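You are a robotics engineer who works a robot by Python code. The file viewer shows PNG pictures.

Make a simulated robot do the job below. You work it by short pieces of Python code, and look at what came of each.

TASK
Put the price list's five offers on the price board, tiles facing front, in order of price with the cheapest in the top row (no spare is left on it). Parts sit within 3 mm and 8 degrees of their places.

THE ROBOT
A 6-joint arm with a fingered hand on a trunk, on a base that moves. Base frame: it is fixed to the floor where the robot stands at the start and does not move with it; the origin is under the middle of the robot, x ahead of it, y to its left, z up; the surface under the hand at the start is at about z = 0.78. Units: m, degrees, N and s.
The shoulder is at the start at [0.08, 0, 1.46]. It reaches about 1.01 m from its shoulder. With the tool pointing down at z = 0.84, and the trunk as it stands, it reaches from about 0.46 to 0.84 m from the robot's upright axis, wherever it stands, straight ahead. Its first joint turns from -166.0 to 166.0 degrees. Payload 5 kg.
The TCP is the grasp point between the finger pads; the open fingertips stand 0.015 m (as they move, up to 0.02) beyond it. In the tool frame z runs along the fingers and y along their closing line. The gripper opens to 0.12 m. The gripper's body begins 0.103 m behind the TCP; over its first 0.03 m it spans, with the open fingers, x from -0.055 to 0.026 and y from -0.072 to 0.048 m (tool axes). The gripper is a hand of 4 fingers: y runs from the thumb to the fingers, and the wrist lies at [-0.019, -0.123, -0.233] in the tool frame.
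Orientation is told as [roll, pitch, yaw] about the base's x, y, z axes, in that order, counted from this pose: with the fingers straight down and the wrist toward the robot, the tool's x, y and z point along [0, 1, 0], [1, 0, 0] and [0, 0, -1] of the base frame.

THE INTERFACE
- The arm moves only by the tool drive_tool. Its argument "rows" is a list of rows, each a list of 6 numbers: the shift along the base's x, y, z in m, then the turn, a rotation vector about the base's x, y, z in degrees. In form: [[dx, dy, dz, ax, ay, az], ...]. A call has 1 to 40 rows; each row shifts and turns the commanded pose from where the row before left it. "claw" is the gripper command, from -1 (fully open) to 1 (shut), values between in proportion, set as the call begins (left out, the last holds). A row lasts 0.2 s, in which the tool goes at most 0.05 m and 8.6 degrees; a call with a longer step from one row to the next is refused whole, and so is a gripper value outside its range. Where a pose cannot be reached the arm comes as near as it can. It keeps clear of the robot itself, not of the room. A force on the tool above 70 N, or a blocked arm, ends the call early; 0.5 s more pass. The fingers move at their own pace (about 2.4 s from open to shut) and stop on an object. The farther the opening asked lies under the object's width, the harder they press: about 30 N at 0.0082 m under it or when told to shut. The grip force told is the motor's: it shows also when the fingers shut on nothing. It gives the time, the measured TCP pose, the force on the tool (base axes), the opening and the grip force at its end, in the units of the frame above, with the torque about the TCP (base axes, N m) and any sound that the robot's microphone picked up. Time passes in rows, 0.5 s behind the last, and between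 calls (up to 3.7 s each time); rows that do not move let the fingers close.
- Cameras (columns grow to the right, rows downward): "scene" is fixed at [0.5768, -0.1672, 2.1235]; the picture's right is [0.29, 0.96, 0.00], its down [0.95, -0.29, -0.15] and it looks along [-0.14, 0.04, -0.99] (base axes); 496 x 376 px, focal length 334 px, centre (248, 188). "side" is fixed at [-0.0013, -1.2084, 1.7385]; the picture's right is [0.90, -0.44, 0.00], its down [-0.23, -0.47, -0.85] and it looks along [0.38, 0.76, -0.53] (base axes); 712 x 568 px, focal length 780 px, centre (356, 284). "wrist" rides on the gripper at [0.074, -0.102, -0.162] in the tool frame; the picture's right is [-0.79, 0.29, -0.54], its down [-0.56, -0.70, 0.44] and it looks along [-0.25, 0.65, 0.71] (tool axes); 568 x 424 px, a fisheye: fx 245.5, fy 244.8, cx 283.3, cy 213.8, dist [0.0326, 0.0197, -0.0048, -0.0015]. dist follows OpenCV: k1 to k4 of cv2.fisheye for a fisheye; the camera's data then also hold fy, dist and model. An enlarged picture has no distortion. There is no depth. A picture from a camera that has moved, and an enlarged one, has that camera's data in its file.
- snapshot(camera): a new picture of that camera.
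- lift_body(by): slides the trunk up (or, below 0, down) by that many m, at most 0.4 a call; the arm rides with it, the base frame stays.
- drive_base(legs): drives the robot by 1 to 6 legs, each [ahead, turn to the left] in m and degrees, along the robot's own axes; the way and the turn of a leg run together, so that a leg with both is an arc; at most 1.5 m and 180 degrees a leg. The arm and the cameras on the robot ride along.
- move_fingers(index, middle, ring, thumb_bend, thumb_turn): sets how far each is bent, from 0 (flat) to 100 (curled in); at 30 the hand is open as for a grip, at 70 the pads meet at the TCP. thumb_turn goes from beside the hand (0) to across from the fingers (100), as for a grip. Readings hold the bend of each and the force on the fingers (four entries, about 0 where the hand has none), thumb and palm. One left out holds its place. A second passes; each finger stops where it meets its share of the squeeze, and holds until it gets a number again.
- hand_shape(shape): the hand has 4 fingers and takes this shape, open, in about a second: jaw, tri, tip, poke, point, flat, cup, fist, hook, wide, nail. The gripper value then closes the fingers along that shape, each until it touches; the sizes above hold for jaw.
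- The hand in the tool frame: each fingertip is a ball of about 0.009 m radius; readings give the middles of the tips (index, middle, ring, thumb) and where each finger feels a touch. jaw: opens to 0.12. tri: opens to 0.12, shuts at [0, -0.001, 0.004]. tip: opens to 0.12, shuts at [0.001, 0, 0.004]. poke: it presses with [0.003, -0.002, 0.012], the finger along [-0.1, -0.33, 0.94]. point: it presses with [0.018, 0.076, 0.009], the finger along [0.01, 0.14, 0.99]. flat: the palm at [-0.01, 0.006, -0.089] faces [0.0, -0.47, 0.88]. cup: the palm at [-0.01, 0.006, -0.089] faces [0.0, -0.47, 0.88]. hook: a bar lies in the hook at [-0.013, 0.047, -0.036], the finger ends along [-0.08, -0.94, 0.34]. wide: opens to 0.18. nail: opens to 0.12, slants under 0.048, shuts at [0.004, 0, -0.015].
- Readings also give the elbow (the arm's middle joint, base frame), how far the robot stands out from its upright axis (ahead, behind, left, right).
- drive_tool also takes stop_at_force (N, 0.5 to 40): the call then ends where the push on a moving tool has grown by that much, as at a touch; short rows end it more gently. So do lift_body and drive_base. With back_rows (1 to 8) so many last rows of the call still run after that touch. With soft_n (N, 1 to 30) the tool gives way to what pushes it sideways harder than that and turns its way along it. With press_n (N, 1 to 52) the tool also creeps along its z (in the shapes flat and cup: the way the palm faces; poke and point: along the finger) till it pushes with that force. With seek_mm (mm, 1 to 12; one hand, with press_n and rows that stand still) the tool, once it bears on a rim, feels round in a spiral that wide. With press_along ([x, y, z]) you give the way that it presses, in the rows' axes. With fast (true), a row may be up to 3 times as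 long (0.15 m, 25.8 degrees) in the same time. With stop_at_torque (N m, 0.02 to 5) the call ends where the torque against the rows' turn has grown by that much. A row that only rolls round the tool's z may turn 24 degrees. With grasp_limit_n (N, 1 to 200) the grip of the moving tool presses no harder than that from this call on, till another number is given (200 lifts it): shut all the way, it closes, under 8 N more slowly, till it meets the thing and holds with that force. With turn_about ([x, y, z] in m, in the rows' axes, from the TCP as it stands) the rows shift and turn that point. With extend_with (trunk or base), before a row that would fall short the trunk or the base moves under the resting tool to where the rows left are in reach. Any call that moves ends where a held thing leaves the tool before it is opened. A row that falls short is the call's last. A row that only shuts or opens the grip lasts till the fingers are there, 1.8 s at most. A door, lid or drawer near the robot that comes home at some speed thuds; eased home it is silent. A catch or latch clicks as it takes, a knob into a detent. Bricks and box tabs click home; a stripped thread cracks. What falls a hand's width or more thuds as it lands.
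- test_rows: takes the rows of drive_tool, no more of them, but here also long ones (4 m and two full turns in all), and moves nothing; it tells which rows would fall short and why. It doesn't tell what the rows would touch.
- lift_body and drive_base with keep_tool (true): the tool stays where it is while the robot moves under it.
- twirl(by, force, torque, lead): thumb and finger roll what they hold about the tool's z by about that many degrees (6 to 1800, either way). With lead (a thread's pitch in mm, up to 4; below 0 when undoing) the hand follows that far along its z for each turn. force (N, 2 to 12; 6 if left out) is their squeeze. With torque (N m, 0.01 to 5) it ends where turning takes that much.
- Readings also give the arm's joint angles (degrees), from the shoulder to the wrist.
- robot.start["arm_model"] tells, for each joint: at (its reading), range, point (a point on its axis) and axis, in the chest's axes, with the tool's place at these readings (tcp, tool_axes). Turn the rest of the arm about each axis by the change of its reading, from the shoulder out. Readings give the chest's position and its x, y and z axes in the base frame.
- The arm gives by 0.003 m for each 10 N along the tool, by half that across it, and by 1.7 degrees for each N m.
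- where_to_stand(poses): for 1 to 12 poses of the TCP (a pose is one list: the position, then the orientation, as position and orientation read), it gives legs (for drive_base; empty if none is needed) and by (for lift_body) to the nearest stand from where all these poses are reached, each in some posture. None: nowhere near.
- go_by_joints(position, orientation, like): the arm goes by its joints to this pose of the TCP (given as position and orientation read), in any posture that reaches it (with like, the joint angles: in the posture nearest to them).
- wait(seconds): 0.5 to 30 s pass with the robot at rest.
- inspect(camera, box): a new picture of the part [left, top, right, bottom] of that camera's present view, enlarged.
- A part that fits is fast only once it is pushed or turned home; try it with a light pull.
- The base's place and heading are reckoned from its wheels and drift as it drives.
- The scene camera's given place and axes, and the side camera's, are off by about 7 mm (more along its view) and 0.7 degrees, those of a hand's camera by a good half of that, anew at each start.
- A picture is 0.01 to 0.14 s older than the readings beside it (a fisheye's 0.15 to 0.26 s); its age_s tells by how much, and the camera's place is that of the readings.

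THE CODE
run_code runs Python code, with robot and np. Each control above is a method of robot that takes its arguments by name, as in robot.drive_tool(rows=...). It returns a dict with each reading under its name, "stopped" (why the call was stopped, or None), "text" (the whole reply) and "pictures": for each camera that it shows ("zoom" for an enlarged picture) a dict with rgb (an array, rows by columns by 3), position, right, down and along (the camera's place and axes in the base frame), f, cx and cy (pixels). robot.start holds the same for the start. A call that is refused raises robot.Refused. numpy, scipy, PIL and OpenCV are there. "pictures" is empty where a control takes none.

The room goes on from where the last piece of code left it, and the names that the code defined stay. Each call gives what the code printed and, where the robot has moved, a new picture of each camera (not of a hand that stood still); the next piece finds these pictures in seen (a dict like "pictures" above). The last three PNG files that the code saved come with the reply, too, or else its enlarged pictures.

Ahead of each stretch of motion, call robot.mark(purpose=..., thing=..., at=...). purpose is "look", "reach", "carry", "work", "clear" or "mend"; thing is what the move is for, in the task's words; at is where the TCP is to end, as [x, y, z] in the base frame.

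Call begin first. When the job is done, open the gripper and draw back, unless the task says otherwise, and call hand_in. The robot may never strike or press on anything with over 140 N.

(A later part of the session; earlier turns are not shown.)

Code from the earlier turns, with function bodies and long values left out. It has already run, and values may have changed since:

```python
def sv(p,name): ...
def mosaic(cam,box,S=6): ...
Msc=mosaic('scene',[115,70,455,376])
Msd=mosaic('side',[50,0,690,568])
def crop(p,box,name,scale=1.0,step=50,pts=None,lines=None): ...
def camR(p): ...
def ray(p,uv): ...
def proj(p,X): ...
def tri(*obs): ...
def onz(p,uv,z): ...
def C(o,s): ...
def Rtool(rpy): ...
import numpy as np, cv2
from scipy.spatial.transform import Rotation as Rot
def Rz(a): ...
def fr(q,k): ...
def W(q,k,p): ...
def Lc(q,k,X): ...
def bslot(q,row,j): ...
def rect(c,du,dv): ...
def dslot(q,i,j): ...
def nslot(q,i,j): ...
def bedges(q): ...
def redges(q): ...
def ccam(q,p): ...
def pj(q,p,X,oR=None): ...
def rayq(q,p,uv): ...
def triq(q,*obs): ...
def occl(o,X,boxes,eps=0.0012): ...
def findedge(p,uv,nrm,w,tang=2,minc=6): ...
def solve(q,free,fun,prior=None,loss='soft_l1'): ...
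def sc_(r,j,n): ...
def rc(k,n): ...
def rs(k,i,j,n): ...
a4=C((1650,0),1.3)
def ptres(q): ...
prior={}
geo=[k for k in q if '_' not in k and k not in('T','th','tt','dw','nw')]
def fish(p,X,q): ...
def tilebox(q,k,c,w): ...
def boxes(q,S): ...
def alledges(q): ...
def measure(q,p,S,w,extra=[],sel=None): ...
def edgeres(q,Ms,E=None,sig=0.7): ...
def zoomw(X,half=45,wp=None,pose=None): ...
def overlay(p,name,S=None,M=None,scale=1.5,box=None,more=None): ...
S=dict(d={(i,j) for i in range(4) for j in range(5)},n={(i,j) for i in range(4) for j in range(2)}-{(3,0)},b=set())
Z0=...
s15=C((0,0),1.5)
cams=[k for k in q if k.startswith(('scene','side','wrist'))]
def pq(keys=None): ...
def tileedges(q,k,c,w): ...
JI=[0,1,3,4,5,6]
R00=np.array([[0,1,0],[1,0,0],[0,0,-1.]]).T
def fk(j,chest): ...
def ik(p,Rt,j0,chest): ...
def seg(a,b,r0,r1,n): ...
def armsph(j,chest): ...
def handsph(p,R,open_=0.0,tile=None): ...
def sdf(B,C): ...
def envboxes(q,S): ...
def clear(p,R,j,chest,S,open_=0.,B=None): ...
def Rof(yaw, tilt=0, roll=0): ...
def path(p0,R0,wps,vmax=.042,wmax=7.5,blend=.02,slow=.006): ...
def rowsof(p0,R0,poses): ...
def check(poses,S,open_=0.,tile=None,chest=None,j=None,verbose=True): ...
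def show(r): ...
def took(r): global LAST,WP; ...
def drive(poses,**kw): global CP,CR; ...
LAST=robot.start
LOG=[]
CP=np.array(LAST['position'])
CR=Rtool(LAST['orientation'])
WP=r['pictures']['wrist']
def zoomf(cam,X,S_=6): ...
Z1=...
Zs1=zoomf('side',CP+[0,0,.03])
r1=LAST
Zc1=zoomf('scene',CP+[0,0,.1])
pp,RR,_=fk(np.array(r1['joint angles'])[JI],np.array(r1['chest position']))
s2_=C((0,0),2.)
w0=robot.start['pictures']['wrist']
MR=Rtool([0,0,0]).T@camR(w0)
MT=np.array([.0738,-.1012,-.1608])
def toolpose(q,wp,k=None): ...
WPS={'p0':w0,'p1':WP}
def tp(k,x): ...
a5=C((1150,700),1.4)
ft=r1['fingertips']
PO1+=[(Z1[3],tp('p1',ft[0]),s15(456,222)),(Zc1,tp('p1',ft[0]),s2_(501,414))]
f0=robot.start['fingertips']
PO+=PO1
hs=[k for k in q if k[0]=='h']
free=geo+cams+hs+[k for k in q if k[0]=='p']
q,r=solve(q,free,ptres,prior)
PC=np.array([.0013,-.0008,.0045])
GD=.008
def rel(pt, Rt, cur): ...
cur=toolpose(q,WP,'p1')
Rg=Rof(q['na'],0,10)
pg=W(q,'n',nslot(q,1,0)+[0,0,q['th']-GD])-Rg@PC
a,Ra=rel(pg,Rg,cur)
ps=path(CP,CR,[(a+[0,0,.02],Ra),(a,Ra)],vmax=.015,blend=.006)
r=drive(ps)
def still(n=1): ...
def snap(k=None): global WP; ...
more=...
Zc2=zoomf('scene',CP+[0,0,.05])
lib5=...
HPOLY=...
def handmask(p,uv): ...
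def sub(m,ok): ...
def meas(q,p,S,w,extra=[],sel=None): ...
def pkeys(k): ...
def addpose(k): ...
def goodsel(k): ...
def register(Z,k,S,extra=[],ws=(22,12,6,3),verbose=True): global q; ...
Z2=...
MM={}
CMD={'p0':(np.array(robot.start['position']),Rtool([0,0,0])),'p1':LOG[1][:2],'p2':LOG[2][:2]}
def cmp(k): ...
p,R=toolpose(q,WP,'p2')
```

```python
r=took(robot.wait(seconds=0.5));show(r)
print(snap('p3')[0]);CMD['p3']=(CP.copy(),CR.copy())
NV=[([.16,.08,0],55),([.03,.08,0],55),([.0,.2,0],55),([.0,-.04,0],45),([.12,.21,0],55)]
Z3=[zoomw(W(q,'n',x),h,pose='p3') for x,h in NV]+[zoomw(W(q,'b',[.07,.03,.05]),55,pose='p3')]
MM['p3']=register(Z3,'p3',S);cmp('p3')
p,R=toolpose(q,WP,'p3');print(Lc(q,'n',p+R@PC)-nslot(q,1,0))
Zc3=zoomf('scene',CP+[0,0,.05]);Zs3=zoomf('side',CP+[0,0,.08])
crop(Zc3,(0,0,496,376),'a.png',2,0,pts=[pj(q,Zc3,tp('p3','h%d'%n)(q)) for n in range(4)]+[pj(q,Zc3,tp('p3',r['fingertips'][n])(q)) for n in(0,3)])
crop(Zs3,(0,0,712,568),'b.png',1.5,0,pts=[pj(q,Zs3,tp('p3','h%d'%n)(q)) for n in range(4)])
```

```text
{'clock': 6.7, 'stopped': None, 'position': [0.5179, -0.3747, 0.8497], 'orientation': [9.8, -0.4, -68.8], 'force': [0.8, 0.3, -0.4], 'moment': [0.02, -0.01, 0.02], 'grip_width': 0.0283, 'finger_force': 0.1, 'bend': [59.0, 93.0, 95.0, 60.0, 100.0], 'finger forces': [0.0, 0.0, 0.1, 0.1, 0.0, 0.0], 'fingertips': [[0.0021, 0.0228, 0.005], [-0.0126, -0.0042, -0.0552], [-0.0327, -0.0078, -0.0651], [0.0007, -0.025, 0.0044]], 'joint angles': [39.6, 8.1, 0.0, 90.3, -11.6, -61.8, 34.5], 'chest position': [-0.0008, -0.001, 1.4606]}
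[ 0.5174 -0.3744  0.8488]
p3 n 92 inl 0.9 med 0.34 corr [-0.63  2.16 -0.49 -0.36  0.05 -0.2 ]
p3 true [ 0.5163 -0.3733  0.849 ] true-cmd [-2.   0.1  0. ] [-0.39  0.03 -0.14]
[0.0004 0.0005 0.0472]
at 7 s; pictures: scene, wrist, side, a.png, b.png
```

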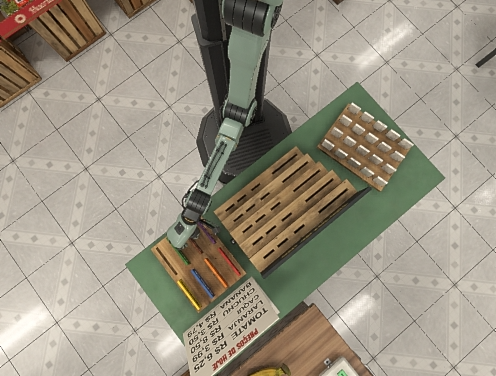

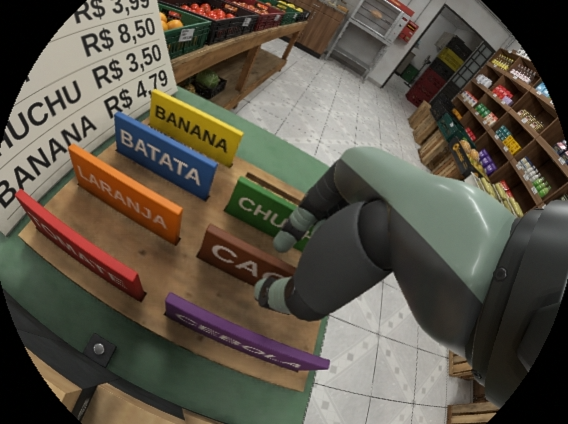

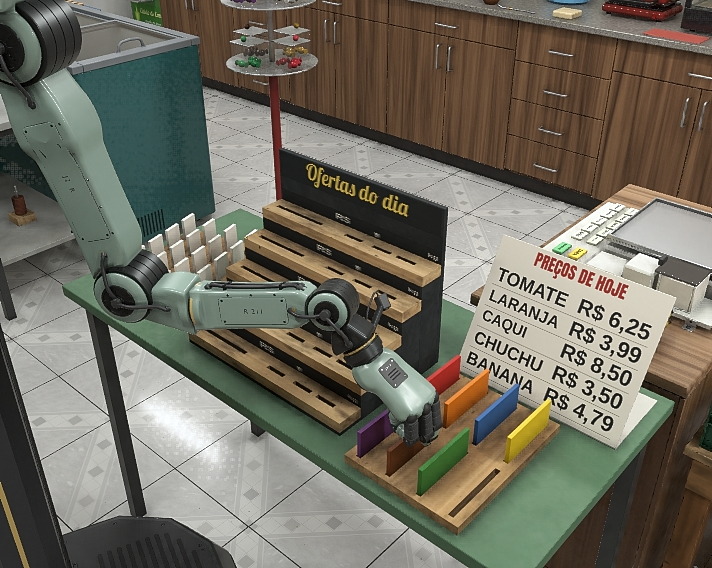

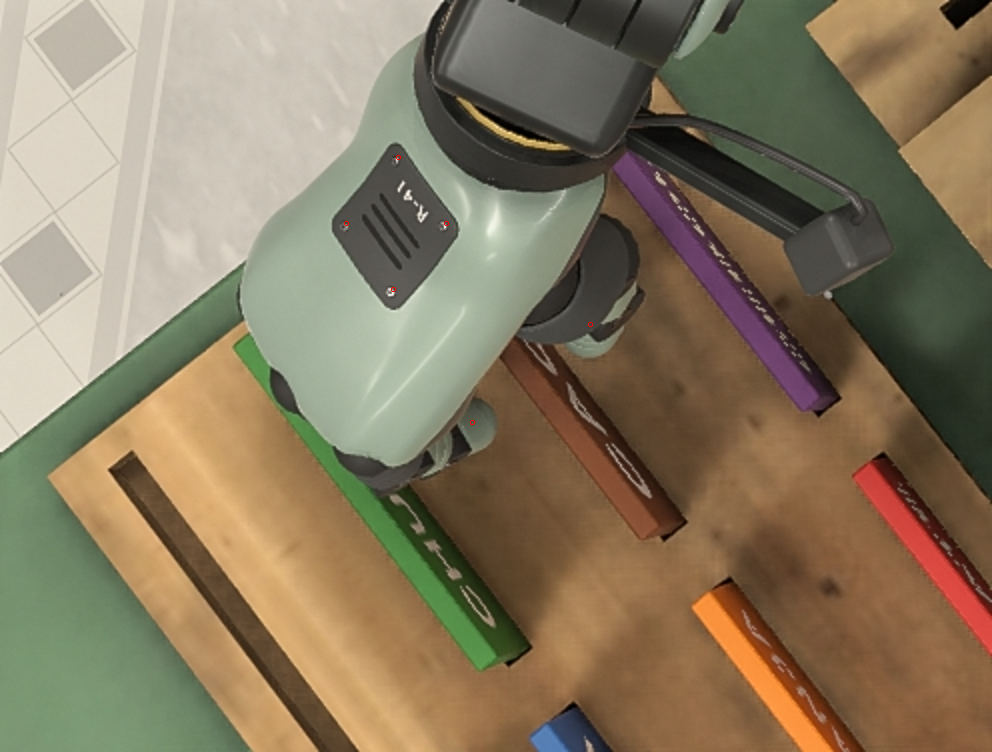

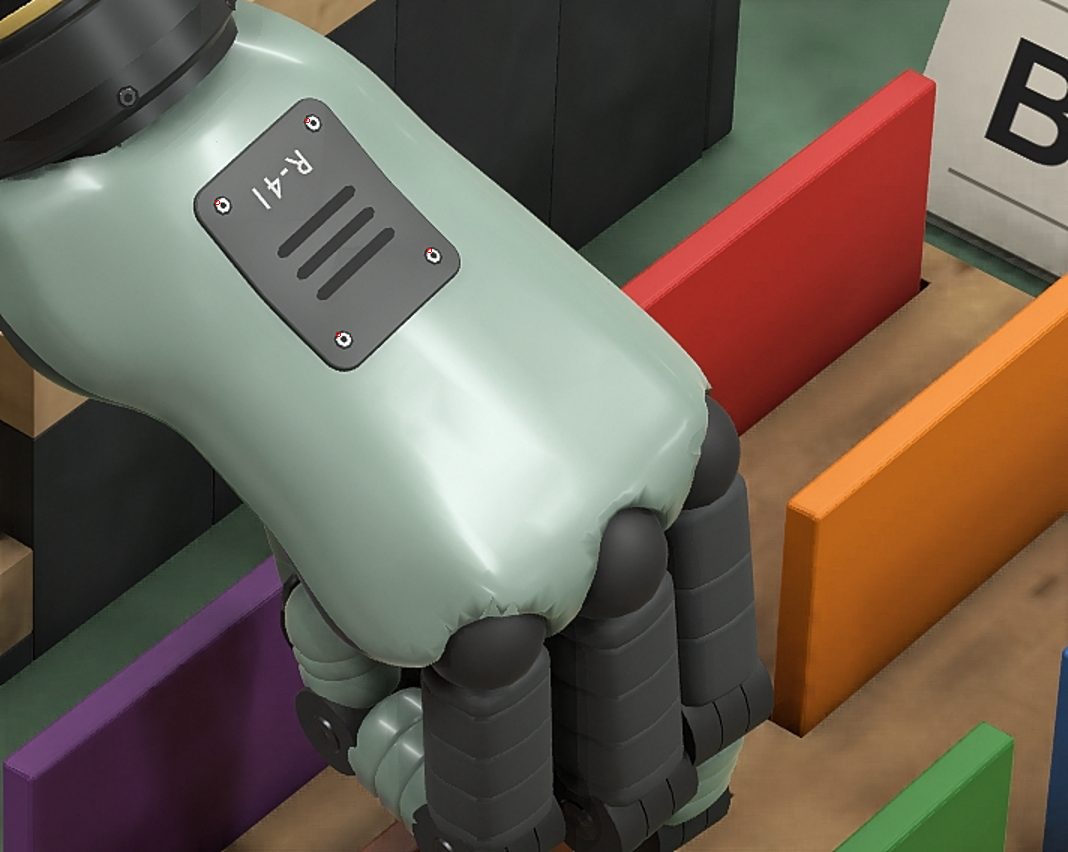

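```python
PO=[x for x in PO if not any(x[0] is z for z in Z1+[Zs1,Zc1])]
for n,x in enumerate([(395,161),(443,226),(390,292),(344,227)]): PO.append((Zc3,tp('p3','h%d'%n),s2_(*x)))
for n,x in enumerate([(223,205),(313,123),(434,256),(344,340)]): PO.append((Zs3,tp('p3','h%d'%n),s15(*x)))
PO.append((Zc3,tp('p3',r['fingertips'][0]),s2_(471,423)))
z=dict(Z1[3]);z['pose']='p1';PO.append((z,tp('p1',ft[0]),s15(456,222)))
for n in pkeys('p1')+pkeys('p2'): prior[n]=(0,.006 if '_t' in n else .5)
def armboxes(r): return [(c,np.eye(3),np.ones(3)*(rr+.008)) for c,rr,_ in armsph(np.array(r['joint angles'])[JI],np.array(r['chest position']))+handsph(np.array(r['position']),Rtool(r['orientation']),.05)]
ab=armboxes(robot.start)
MM['fix']=[meas(q,m,S,3,ab,goodsel) for m in(Msc,Msd)];print([len(m['idx']) for m in MM['fix']])
def BA(keys,fixgeo=()):
    global q
    Ms=sum([MM[k] for k in keys],[])
    free=[k for k in geo if k not in fixgeo]+cams+hs+sum([pkeys(k) for k in keys if k!='fix'],[])
    q,r=solve(q,free,lambda qq:np.concatenate([ptres(qq)*.7,edgeres(qq,Ms,None,1.)]),prior,loss='soft_l1')
    pq(geo+cams+hs)
    for k in keys:
        print(k,'med',np.median(np.abs(edgeres(q,MM[k],None,1.))).round(2),end=' ')
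        if k in CMD: cmp(k)
        else: print()
BA(['fix','p0','p1','p3'])
p,R=toolpose(q,WP,'p3');print(Lc(q,'n',p+R@PC)-nslot(q,1,0))
```

```text
[289, 459]
{'bx': 0.4333, 'by': -0.2604, 'bz': 0.8098, 'ba': 21.7638, 'D': 0.056, 'H': 0.05, 'W': 0.4301, 'su': 0.0279, 'sw': 0.0094, 'dl': 0.0453, 'nl': 0.1316, 'v3': 0.0609, 'v2': 0.121, 'v1': 0.1931, 'v0': 0.3452, 'dx': 0.1959, 'dy': 0.4153, 'dz': 0.7978, 'da': -53.6515, 'dpu': 0.064, 'dpv': 0.0632, 'dU': 0.2362, 'dV': 0.3148, 'nx': 0.4942, 'ny': -0.3127, 'nz': 0.7978, 'na': -68.241, 'npu': 0.064, 'npv': 0.1537, 'nU': 0.2359, 'nV': 0.3101, 'scene_t0': 0.0018, 'scene_r0': 0.4855, 'scene_t1': 0.0038, 'scene_r1': 0.1652, 'scene_t2': -0.0158, 'scene_r2': -0.0326, 'side_t0': 0.0023, 'side_r0': 0.3269, 'side_t1': -0.0012, 'side_r1': -0.1396, 'side_t2': 0.0026, 'side_r2': 0.099, 'wrist_t0': 0.0021, 'wrist_r0': 0.1333, 'wrist_t1': -0.0001, 'wrist_r1': 0.1895, 'wrist_t2': -0.0026, 'wrist_r2': -0.0368, 'h0x': -0.0278, 'h0y': -0.0262, 'h0z': -0.1552, 'h1x': -0.0036, 'h1y': -0.0263, 'h1z': -0.1552, 'h2x': -0.0035, 'h2y': -0.0012, 'h2z': -0.1373, 'h3x': -0.0278, 'h3y': -0.0012, 'h3z': -0.1373}
fix med 0.16 
p0 med 0.11 p0 true [0.7145 0.0476 1.2541] true-cmd [ 0.5 -0.7  0.1] [ 0.04 -0.1   0.07]
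p1 med 0.08 p1 true [ 0.5118 -0.3728  0.8787] true-cmd [-2.3 -0.5 -1.7] [0.25 0.03 0.36]
p3 med 0.15 p3 true [ 0.5166 -0.3743  0.8484] true-cmd [-1.6 -0.9 -0.6] [-0.12  0.06 -0.02]
[0.0008 0.0001 0.0464]
at 7 s; pictures: none, as the robot has not moved
```

```python
r=drive(still(2),claw=1,grasp_limit_n=15);show(r);print(r['text'])
snap();z=zoomw(CP,45);sv(z,'a.png')
```

```text
{'clock': 8.6, 'stopped': None, 'position': [0.5174, -0.3749, 0.8495], 'orientation': [9.8, -0.3, -68.9], 'force': [-0.7, -0.9, 0.5], 'moment': [-0.02, 0.02, -0.08], 'grip_width': 0.0043, 'finger_force': 14.5, 'bend': [70.0, 98.0, 99.0, 68.0, 100.0], 'finger forces': [13.7, 0.0, 0.0, 0.0, 13.7, 0.0], 'fingertips': [[0.0055, 0.0089, 0.0047], [-0.0116, -0.004, -0.0647], [-0.033, -0.0081, -0.0726], [0.0017, -0.0126, 0.0025]], 'joint angles': [39.6, 8.1, 0.0, 90.3, -11.7, -61.8, 34.6], 'chest position': [-0.0009, -0.001, 1.4606]}
clock: 8.6
position: [0.5174, -0.3749, 0.8495]
orientation: [9.8, -0.3, -68.9]
force: [-0.7, -0.9, 0.5]
mean force: [-0.21, 0.14, 0.13]
moment: [-0.02, 0.02, -0.08]
grip_width: 0.0043
finger_force: 14.5
shape: tip
bend: [70.0, 98.0, 99.0, 68.0, 100.0]
finger forces: [13.7, 0.0, 0.0, 0.0, 13.7, 0.0]
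fingertips: [[0.0055, 0.0089, 0.0047], [-0.0116, -0.004, -0.0647], [-0.033, -0.0081, -0.0726], [0.0017, -0.0126, 0.0025]]
touch: [[0.0058, 0.003, 0.0054], -, -, [0.0018, -0.0047, 0.0024]]
joint angles: [39.6, 8.1, 0.0, 90.3, -11.7, -61.8, 34.6]
elbow: [0.1552, -0.0605, 1.0635]
joints allow a turn about the tool's z of: [120.0, -140.0]
trunk travel left (down, up): [-0.739, 0.101]
robot x, y, heading: [0.0016, 0.0004, -0.0]
stands out: [0.544, 0.296, 0.338, 0.439]
chest position: [-0.0009, -0.001, 1.4606]
chest axes: [[1.0, -0.0001, 0.0001], [0.0001, 1.0, 0.0002], [-0.0001, -0.0002, 1.0]]
at 9 s; pictures: scene, wrist, side, a.png
```

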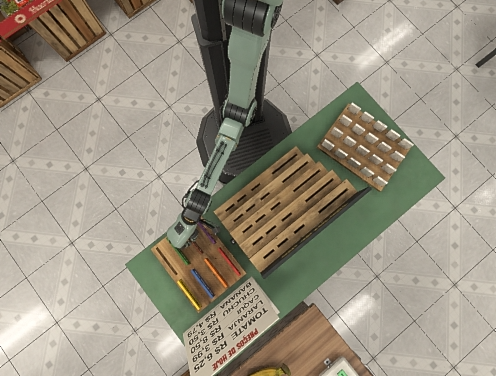

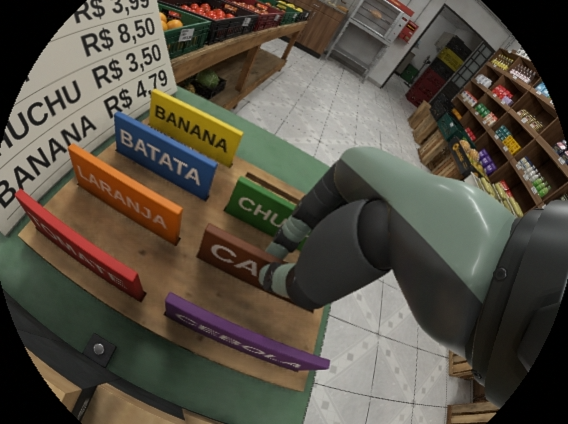

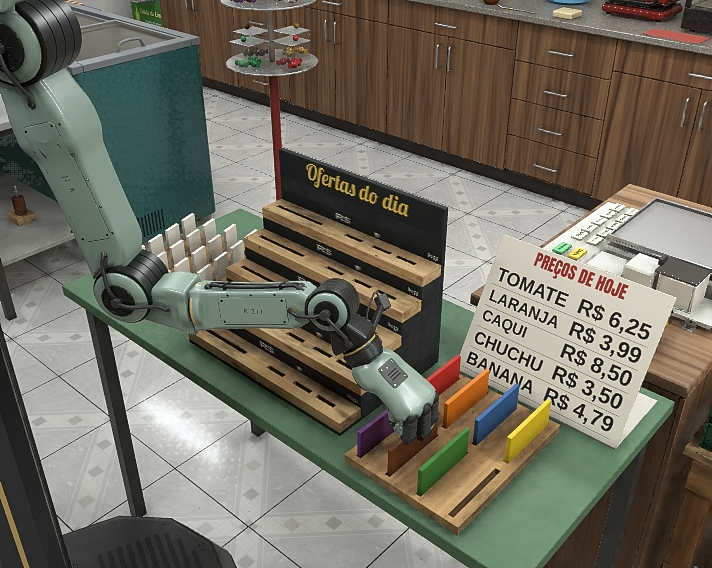

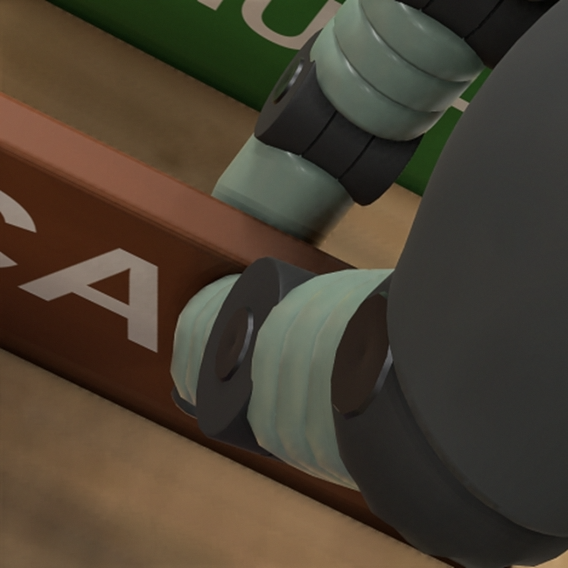

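```python
robot.mark(purpose='carry',thing='CAQUI tile',at=[float(x) for x in W(q,'b',bslot(q,0,0)[0]+[0,0,.05])])
S['n'].discard((1,0))
ps=path(CP,CR,[(CP+[0,0,.085],CR)],vmax=.02,slow=.004)
r=drive(ps+[ps[-1]]);show(r);print(r['text'].split('touch:')[1].split('\n')[0])
snap('p4');CMD['p4']=(CP.copy(),CR.copy())
p,R=toolpose(q,WP)
Z4=[zoomw(p+R@np.array([.03,0,.04]),70,pose='p4')];sv(Z4[0],'a.png')
Zs4=zoomf('side',CP+[0,0,-.01]);crop(Zs4,(0,0,712,568),'b.png',1.5,0)
Zc4=zoomf('scene',CP+[0,0,0]);crop(Zc4,(0,0,496,376),'c.png',2,0)
```

```text
{'clock': 10.3, 'stopped': None, 'position': [0.517, -0.3729, 0.9344], 'orientation': [9.8, -0.2, -68.7], 'force': [-0.7, 0.3, -1.1], 'moment': [0.03, -0.01, 0.02], 'grip_width': 0.0002, 'finger_force': 15.4, 'bend': [68.0, 100.0, 100.0, 68.0, 100.0], 'finger forces': [14.6, 0.1, 0.0, 0.1, 14.5, 0.0], 'fingertips': [[0.0018, 0.0085, 0.0053], [-0.011, -0.0027, -0.0687], [-0.0339, -0.0043, -0.0782], [-0.0006, -0.0125, 0.0027]], 'joint angles': [39.6, 10.1, 0.0, 102.4, -10.5, -75.5, 31.6], 'chest position': [-0.0008, -0.001, 1.4606]}
 [[0.0011, 0.0023, 0.006], -, -, [-0.0002, -0.0049, 0.0042]]
at 10 s; pictures: scene, wrist, side, a.png, b.png, c.png
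```

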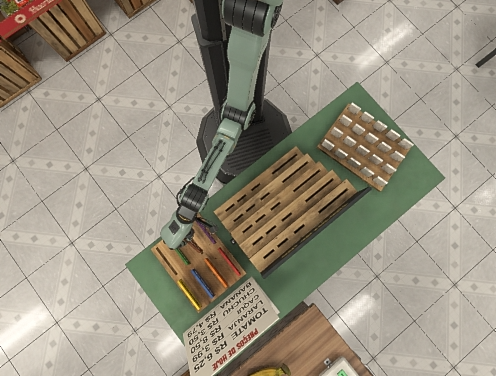

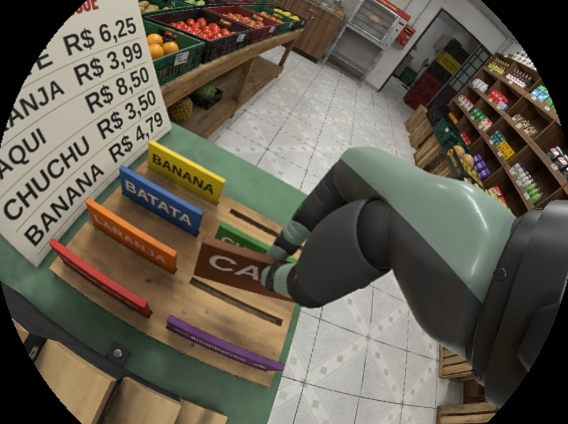

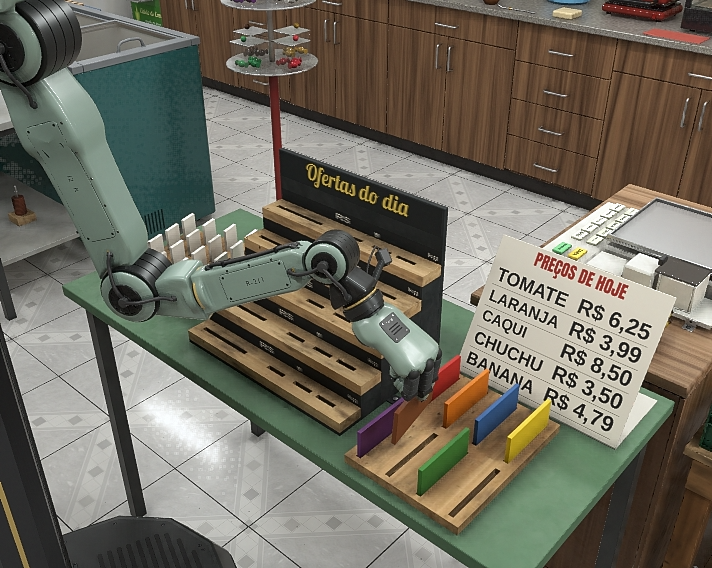

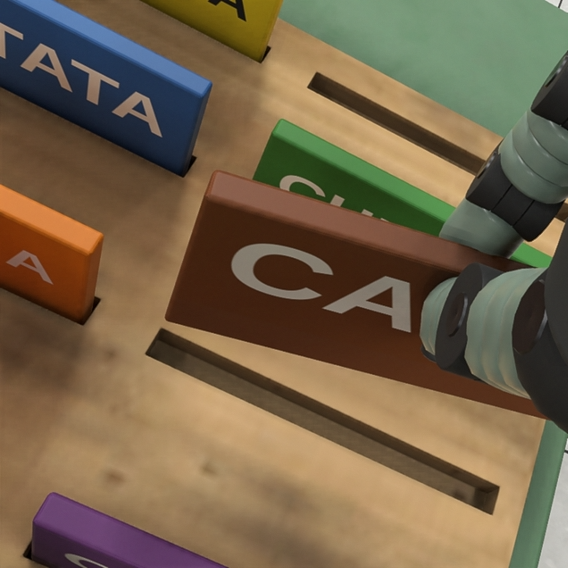

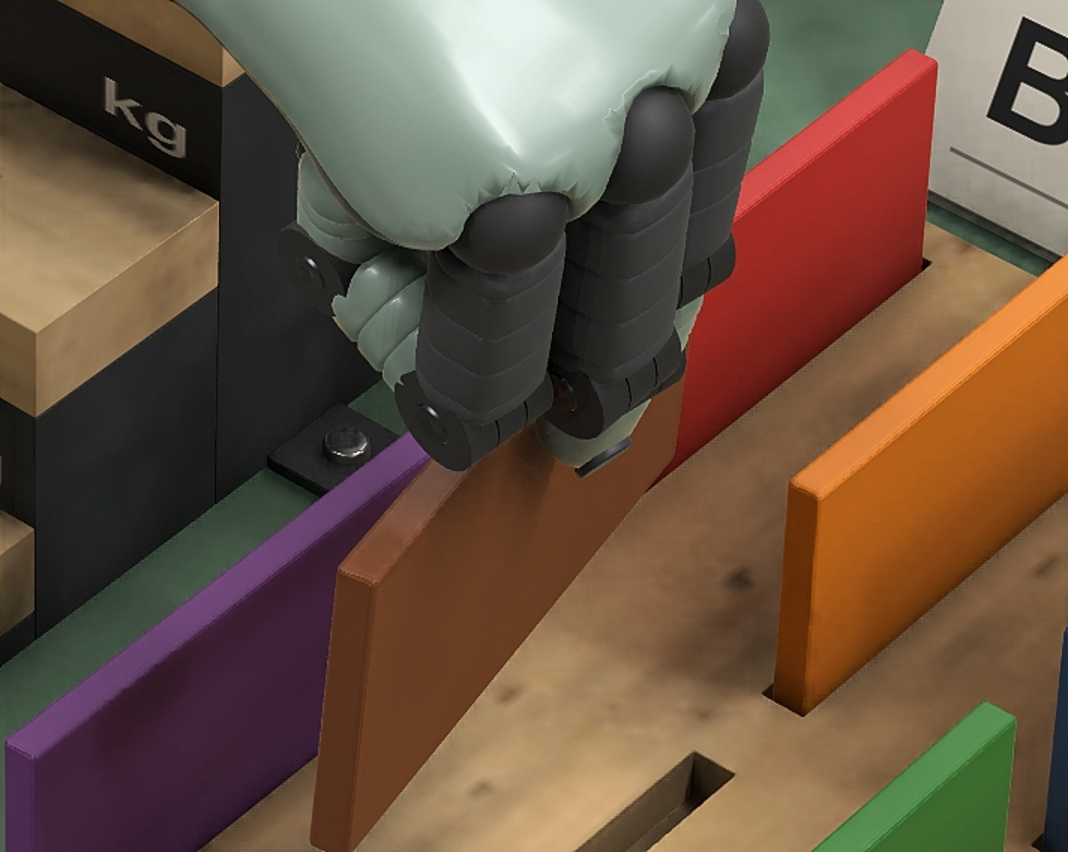

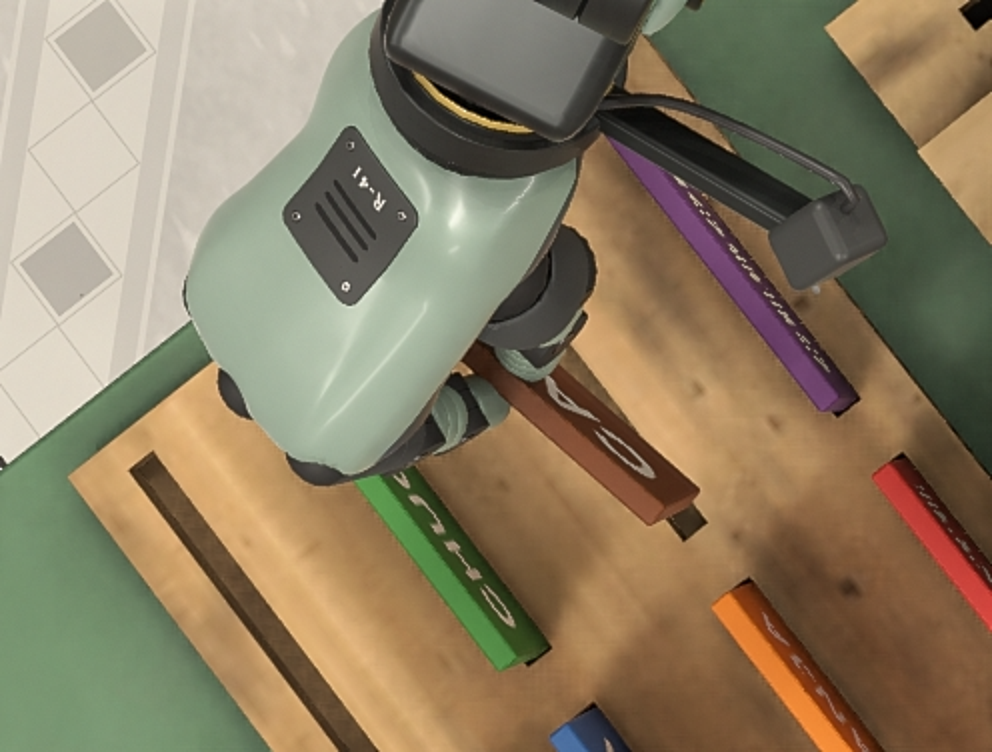

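```python
lib6=r'''
# tile frame: origin top centre, x front->back, y to the left, z up
def tpose(t): return np.array([t['x'],t['y'],t['z']]),Rot.from_euler('xyz',[t['ra'],t['pa'],t['ya']],degrees=True).as_matrix()
def tdict(p,R,**kw):
    e=Rot.from_matrix(R).as_euler('xyz',degrees=True); return dict(x=p[0],y=p[1],z=p[2],ra=e[0],pa=e[1],ya=e[2],**kw)
TE=[(ax,s1,s2) for ax in range(3) for s1 in(-1,1) for s2 in(-1,1)]
def tsil(t,o,e,s):
    """points of edge e (at shares s) on the rounded tile's outline as seen from o"""
    p,R=tpose(t);h=np.array([t['tt']/2,t['w']/2,t['h']/2]);c=p-R[:,2]*h[2];rb=t['rb']
    ax,s1,s2=TE[e];i,j=[k for k in range(3) if k!=ax]
    X=np.zeros((len(s),3));X[:,ax]=(2*s-1)*h[ax];X[:,i]=s1*(h[i]-rb);X[:,j]=s2*(h[j]-rb)
    ol=(o-c)@R;v=ol-X;a=np.zeros(3);a[ax]=1;n=np.cross(v,a);n/=np.linalg.norm(n,axis=1)[:,None]
    out=np.zeros(3);out[i]=s1;out[j]=s2;n*=np.sign(n@out)[:,None]
    vi=s1*ol[i]>h[i];vj=s2*ol[j]>h[j]
    return c+(X+rb*n)@R.T,R[:,ax],vi!=vj
def tmeas(t,p,w,B,skip=(),minc=4):
    o,Rc=ccam(q,p);out=[];H,Wd=p['rgb'].shape[:2]
    for e in range(12):
        if e in skip: continue
        L=[t['tt'],t['w'],t['h']][TE[e][0]]
        s=np.array([.3,.43,.57,.7]) if L<.02 else np.linspace(.003/L,1-.003/L,int(L/.003))
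        X,d,sil=tsil(t,o,e,s)
        if not sil: continue
        uv=pj(q,p,X,(o,Rc));ok=(uv[:,0]>w+4)&(uv[:,0]<Wd-w-4)&(uv[:,1]>w+4)&(uv[:,1]<H-w-4)&~occl(o,X,B,.0005)
        if p['cam']=='wrist': ok&=~handmask(p,uv)
        if not ok.any(): continue
        X,s,uv=X[ok],s[ok],uv[ok];tg=pj(q,p,X+d*.001,(o,Rc))-uv;tg/=np.linalg.norm(tg,axis=1)[:,None];nr=np.stack([-tg[:,1],tg[:,0]],1)
        off,ok,g=findedge(p,uv,nr,w,minc=minc)
        if ok.any(): out.append(dict(p=p,oR=(o,Rc),e=e,s=s[ok],uv=(uv+nr*off[:,None])[ok],nr=nr[ok]))
    return out
def tres(t,Ms,sig=1.):
    return np.concatenate([((pj(q,m['p'],tsil(t,m['oR'][0],m['e'],m['s'])[0],m['oR'])-m['uv'])*m['nr']).sum(1)/sig for m in Ms])
TK=['x','y','z','ra','pa','ya']
def tfit(t,pics,B,Bh=[],ws=(10,5,2.5),free=TK,pri=None):
    for w in ws:
        Ms=sum([tmeas(t,p,w*(1 if p['cam']=='wrist' else .6)+.5,B+([] if p['cam']=='wrist' else Bh)) for p in pics],[])
        t,r=solve(t,free,lambda tt:tres(tt,Ms,max(.5,w/6)),pri,loss='cauchy')
    try: cov=np.linalg.inv(r.jac.T@r.jac)
    except Exception: cov=None
    e=np.abs(tres(t,Ms));return t,Ms,dict(n=len(e),inl=round(float((e<1.2).mean()),2),med=round(float(np.median(e)),2),sd=None if cov is None else (np.sqrt(np.abs(np.diag(cov)))*np.array([1 if k[-1]=='a' else 1000 for k in free])).round(2))
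def tlines(t):
    p,R=tpose(t);e=rect([0,0,0],t['tt'],t['w'])+rect([0,0,-t['h']],t['tt'],t['w']);e+=[(e[i][0],e[i+4][0]) for i in range(4)]
    return p+np.array(e)@R.T
def tdraw(t,p,name,Ms=(),scale=1.5,extra=None):
    o,_=ccam(q,p);L=[]
    for e in range(12):
        X,d,sil=tsil(t,o,e,np.array([0.,1.]))
        if sil: L.append(pj(q,p,X))
    if extra is not None: L+=list(pj(q,p,extra))
    pts=[m['uv'] for m in Ms if m['p'] is p];H,Wd=p['rgb'].shape[:2]
    crop(p,(0,0,Wd,H),name,scale,0,pts=np.concatenate(pts) if pts else None,lines=L)
def handboxes(p,R): return [(c,R,np.ones(3)*(rr+.002)) for c,rr,_ in handsph(p,R,0)]
'''
open('lib6.py','w').write(lib6); exec(lib6)
Z4+=[zoomw(W(q,'n',x),h,pose='p4') for x,h in NV]+[zoomw(W(q,'b',[.07,.03,.05]),55,pose='p4')]
p,R=toolpose(q,WP); t=tdict(p+R@PC+[0,0,.008],Rz(q['na']+11),tt=.008,w=.128,h=.069,rb=.001)
def tbox(t):
    p,R=tpose(t);return (p-R[:,2]*t['h']/2,R,np.array([t['tt']/2+.002,t['w']/2+.002,t['h']/2+.002]))
MM['p4']=register(Z4,'p4',S,extra=[tbox(t)],ws=(14,7,3));cmp('p4')
def tc(t,a,b,c):
    p,R=tpose(t);return p+R@np.array([a*t['tt']/2,b*t['w']/2,-c*t['h']])
ob=[(Z4[0],(-1,1,1),(164,320)),(Z4[0],(1,1,0),(213,169)),(Zs4,(-1,-1,0),s15(336,569)),(Zs4,(1,-1,0),s15(375,586)),(Zs4,(-1,-1,1),s15(308,842)),(Zc4,(1,1,0),s2_(648,527)),(Zc4,(-1,1,1),s2_(701,492))]
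t,r=solve(t,TK+['w','h'],lambda t:np.concatenate([pj(q,p_,tc(t,*c))-np.array(u) for p_,c,u in ob]));print(t,r.fun.round(1))
p,R=toolpose(q,WP,'p4')
t,Ms,info=tfit(t,[Z4[0],Zs4,Zc4],boxes(q,S),handboxes(p,R),ws=(5,3,2),free=TK+['w','h','tt','rb'],pri={'rb':(.001,.0003)});print({k:round(float(v),4) for k,v in t.items()},info)
tdraw(t,Z4[0],'a.png',Ms);tdraw(t,Zs4,'b.png',Ms);tdraw(t,Zc4,'c.png',Ms,2)
def inhand(t,p,R):
    a,B=tpose(t);return (a-p)@R,R.T@B
ih=inhand(t,p,R);print(ih[0],Rot.from_matrix(R00@ih[1]).as_euler('xyz',degrees=True))
```

```text
p4 n 108 inl 0.95 med 0.21 corr [-1.3   1.3   0.43 -0.18 -0.04 -0.01]
p4 true [ 0.5169 -0.3744  0.9339] true-cmd [-1.3 -1.  -0.1] [-0.22 -0.02 -0.02]
{'x': np.float64(0.5174116854266053), 'y': np.float64(-0.3731562589182232), 'z': np.float64(0.9360372960278218), 'ra': np.float64(-0.7347092284646758), 'pa': np.float64(2.9702444820629417), 'ya': np.float64(-57.774525999691704), 'tt': 0.008, 'w': np.float64(0.12962443915101962), 'h': np.float64(0.06406187975909768), 'rb': 0.001} [-0.1 -0.1  0.3  0.1 -0.6 -0.4  0.5  0.3  0.1  0.   0.7  0.7 -0.1 -0.4]
{'x': 0.5171, 'y': -0.3735, 'z': 0.9374, 'ra': -0.4599, 'pa': 3.2901, 'ya': -57.5181, 'tt': 0.0079, 'w': 0.1301, 'h': 0.0653, 'rb': 0.0009} {'n': 177, 'inl': 0.99, 'med': 0.05, 'sd': array([0.09, 0.09, 0.18, 0.05, 0.04, 0.04, 0.26, 0.39, 0.16, 0.26])}
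[ 0.0011 -0.0008 -0.0033] [-10.0679   5.5047  10.3571]
at 10 s; pictures: a.png, b.png, c.png
```

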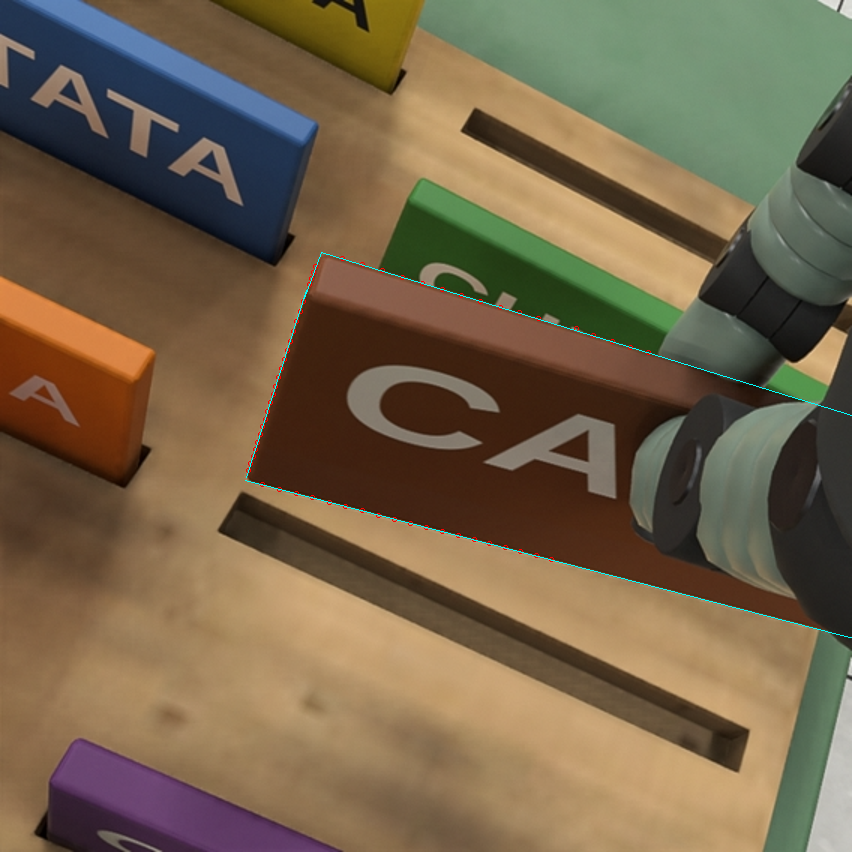

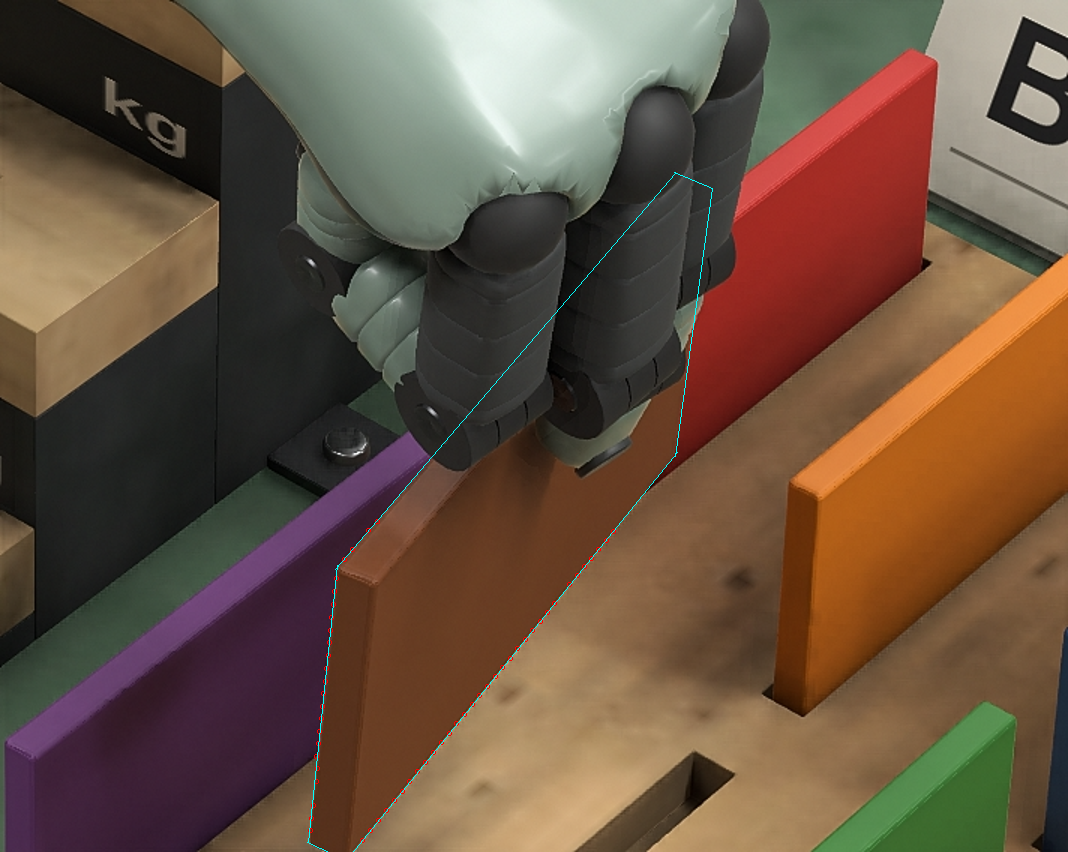

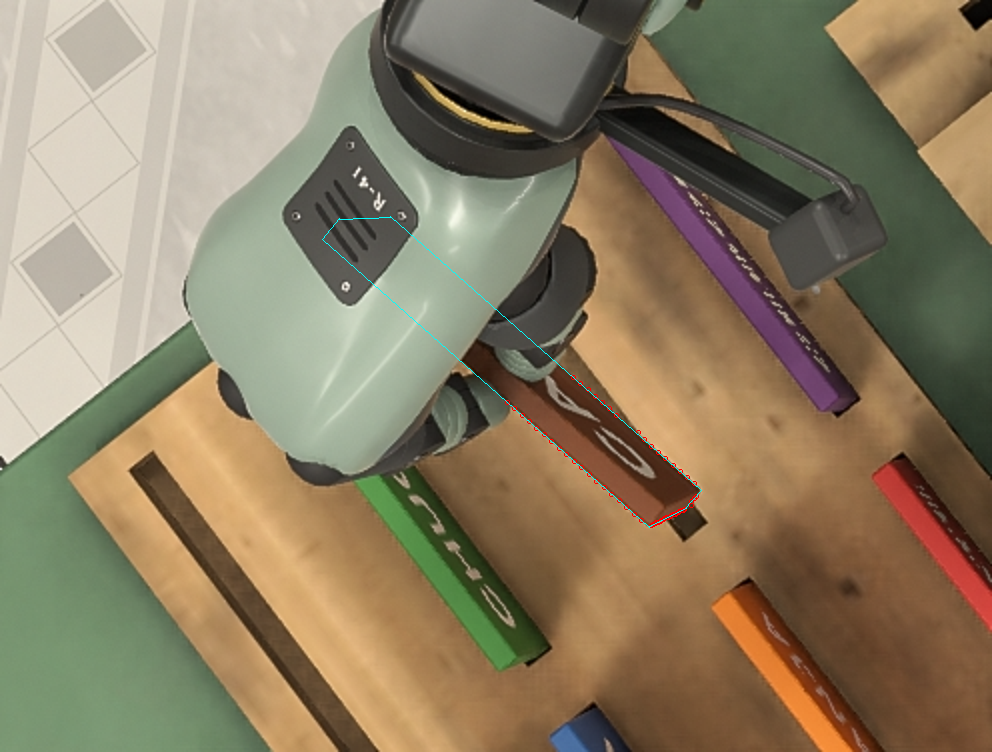

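```python
q['nw']=.13;TH=.065
def tilepts(ih,w):
    g=np.array([[a*.004,b*w/2,-c*TH] for a in(-1,1) for b in np.linspace(-1,1,7) for c in(0,.5,1)]);return ih[0]+g@ih[1].T
def tool_for(ih,k,c,h,pitch=0,roll=0,dyaw=0):
    """tool pose that puts the held tile's bottom centre h above point c of frame k; pitch<0 leans its top to the front"""
    Rt=Rz(q[k+'a']+dyaw)@Rot.from_euler('xy',[roll,pitch],degrees=True).as_matrix()
    top=W(q,k,np.array(c)+[0,0,h])+Rt[:,2]*TH
    R=Rt@ih[1].T;return top-R@ih[0],R
OFF=np.array([.001,.0007,0.])
pt,Rt_=tool_for(ih,'b',bslot(q,0,0)[0],.007)
pm,Rm=tool_for(ih,'b',[-.015,.02,0],.085,dyaw=-45)
pu,Ru=tool_for(ih,'b',bslot(q,0,0)[0]+[-.008,-.02,0],.06)
ps=path(CP,CR,[(pm,Rm),(pu+OFF,Ru),(pt+OFF,Rt_)],blend=.03)
check(ps,S,0,tilepts(ih,.13));t_=robot.test_rows(rows=rowsof(CP,CR,ps));print(t_['text'])
```

```text
16 rows; clear {'upper': (0.243, 0), 'elbow': (0.225, 0), 'fore': (0.223, 0), 'wrist': (0.205, 0), 'palm': (0.077, 15), 'cam': (0.16, 0), 'index': (0.011, 15), 'thumb': (0.032, 15), 'curl': (0.046, 15), 'tile': (0.007, 15)} 
 jmin [  7. -36. 104.  -9. -80. -27.] jmax [ 50.   9. 139.  29. -59.  29.] ikerr 0.0
would fall short: row 9, 10, 11, 12, 13, 14, 15, 16 (row 9: the arm would meet the robot's body; short by 0.033 m and 5.0 degrees; no clear posture reaches the last pose from here; it does with the base 0.1 m ahead and 0.0 to the left; it does with the tool turned by [-6.0, 29.0, 6.0] degrees about the base axes; with extend_with the robot looks for a place from which the rows are in reach)
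fingertips at the last pose, as now bent (base frame): [[0.341, 0.075, 0.874], [0.33, 0.046, 0.944], [0.332, 0.022, 0.948], [0.321, 0.068, 0.875]]
at 10 s; pictures: scene, wrist, side
```

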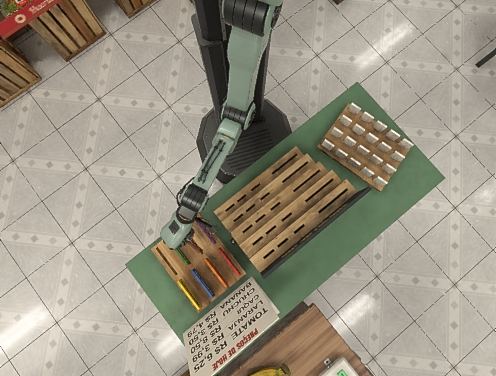

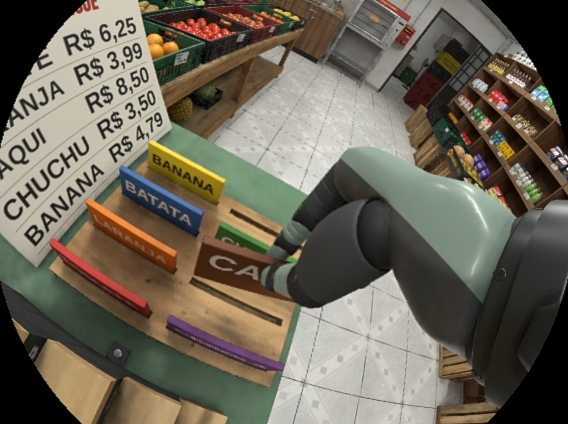

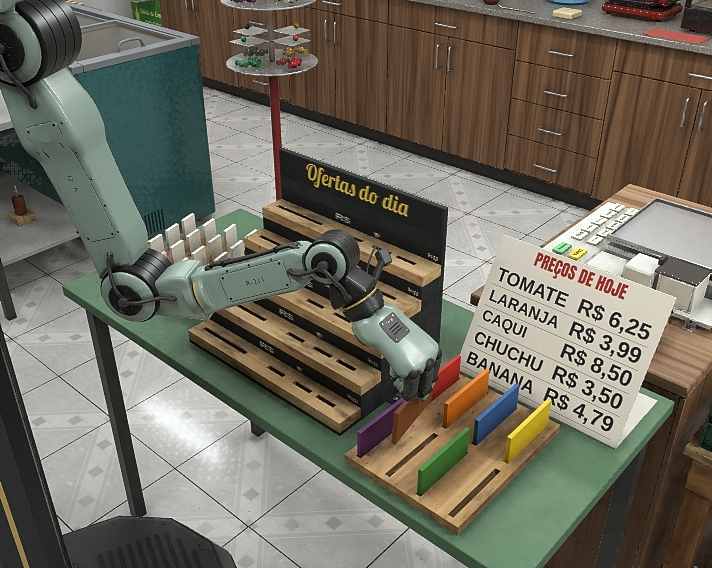

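```python
import re
chest=np.array(LAST['chest position']);j0=np.array(LAST['joint angles'])[JI]
_,J,_=check(ps,S,0,verbose=False);print(J[6:10].round(0))
for j1 in(0,20,40,60,80,100,-30,-60):
    js=[j0+(np.array([j1,10,105,0,-70,0])-j0)*s for s in np.linspace(0,1,11)[1:]]+[np.array([j1,a,105,0,-60,0.]) for a in np.arange(6,-52,-2.)]
    pp=[fk(j,chest)[:2] for j in js]
    t_=robot.test_rows(rows=rowsof(CP,CR,pp))['text'].split('\n')[0]
    m=re.search(r'row (\d+)',t_) if 'fall short' in t_ else None
    print(j1,js[int(m.group(1))-1].round(0) if m else None,t_[t_.find('('):][:70])
```

```text
[[ 49. -14. 130.  22. -80. -14.]
 [ 47. -18. 132.  25. -80. -18.]
 [ 44. -22. 134.  27. -80. -22.]
 [ 40. -26. 136.  28. -79. -25.]]
0 [  0. -18. 105.   0. -60.   0.] (row 23: the arm would meet the robot's body; short by 0.014 m and 1.0
20 [ 20. -18. 105.   0. -60.   0.] (row 23: the arm would meet the robot's body; short by 0.028 m and 2.0
40 [ 40. -18. 105.   0. -60.   0.] (row 23: the arm would meet the robot's body; short by 0.007 m and 1.0
60 [ 60. -48. 105.   0. -60.   0.] (row 38: the arm can't take that pose from this posture; short by 0.01
80 None h
100 [100. -48. 105.   0. -60.   0.] (row 38: the arm can't take that pose from this posture; short by 0.01
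-30 [-30. -18. 105.   0. -60.   0.] (row 23: the arm would meet the robot's body; short by 0.027 m and 2.0
-60 None h
at 10 s; pictures: scene, wrist, side
```

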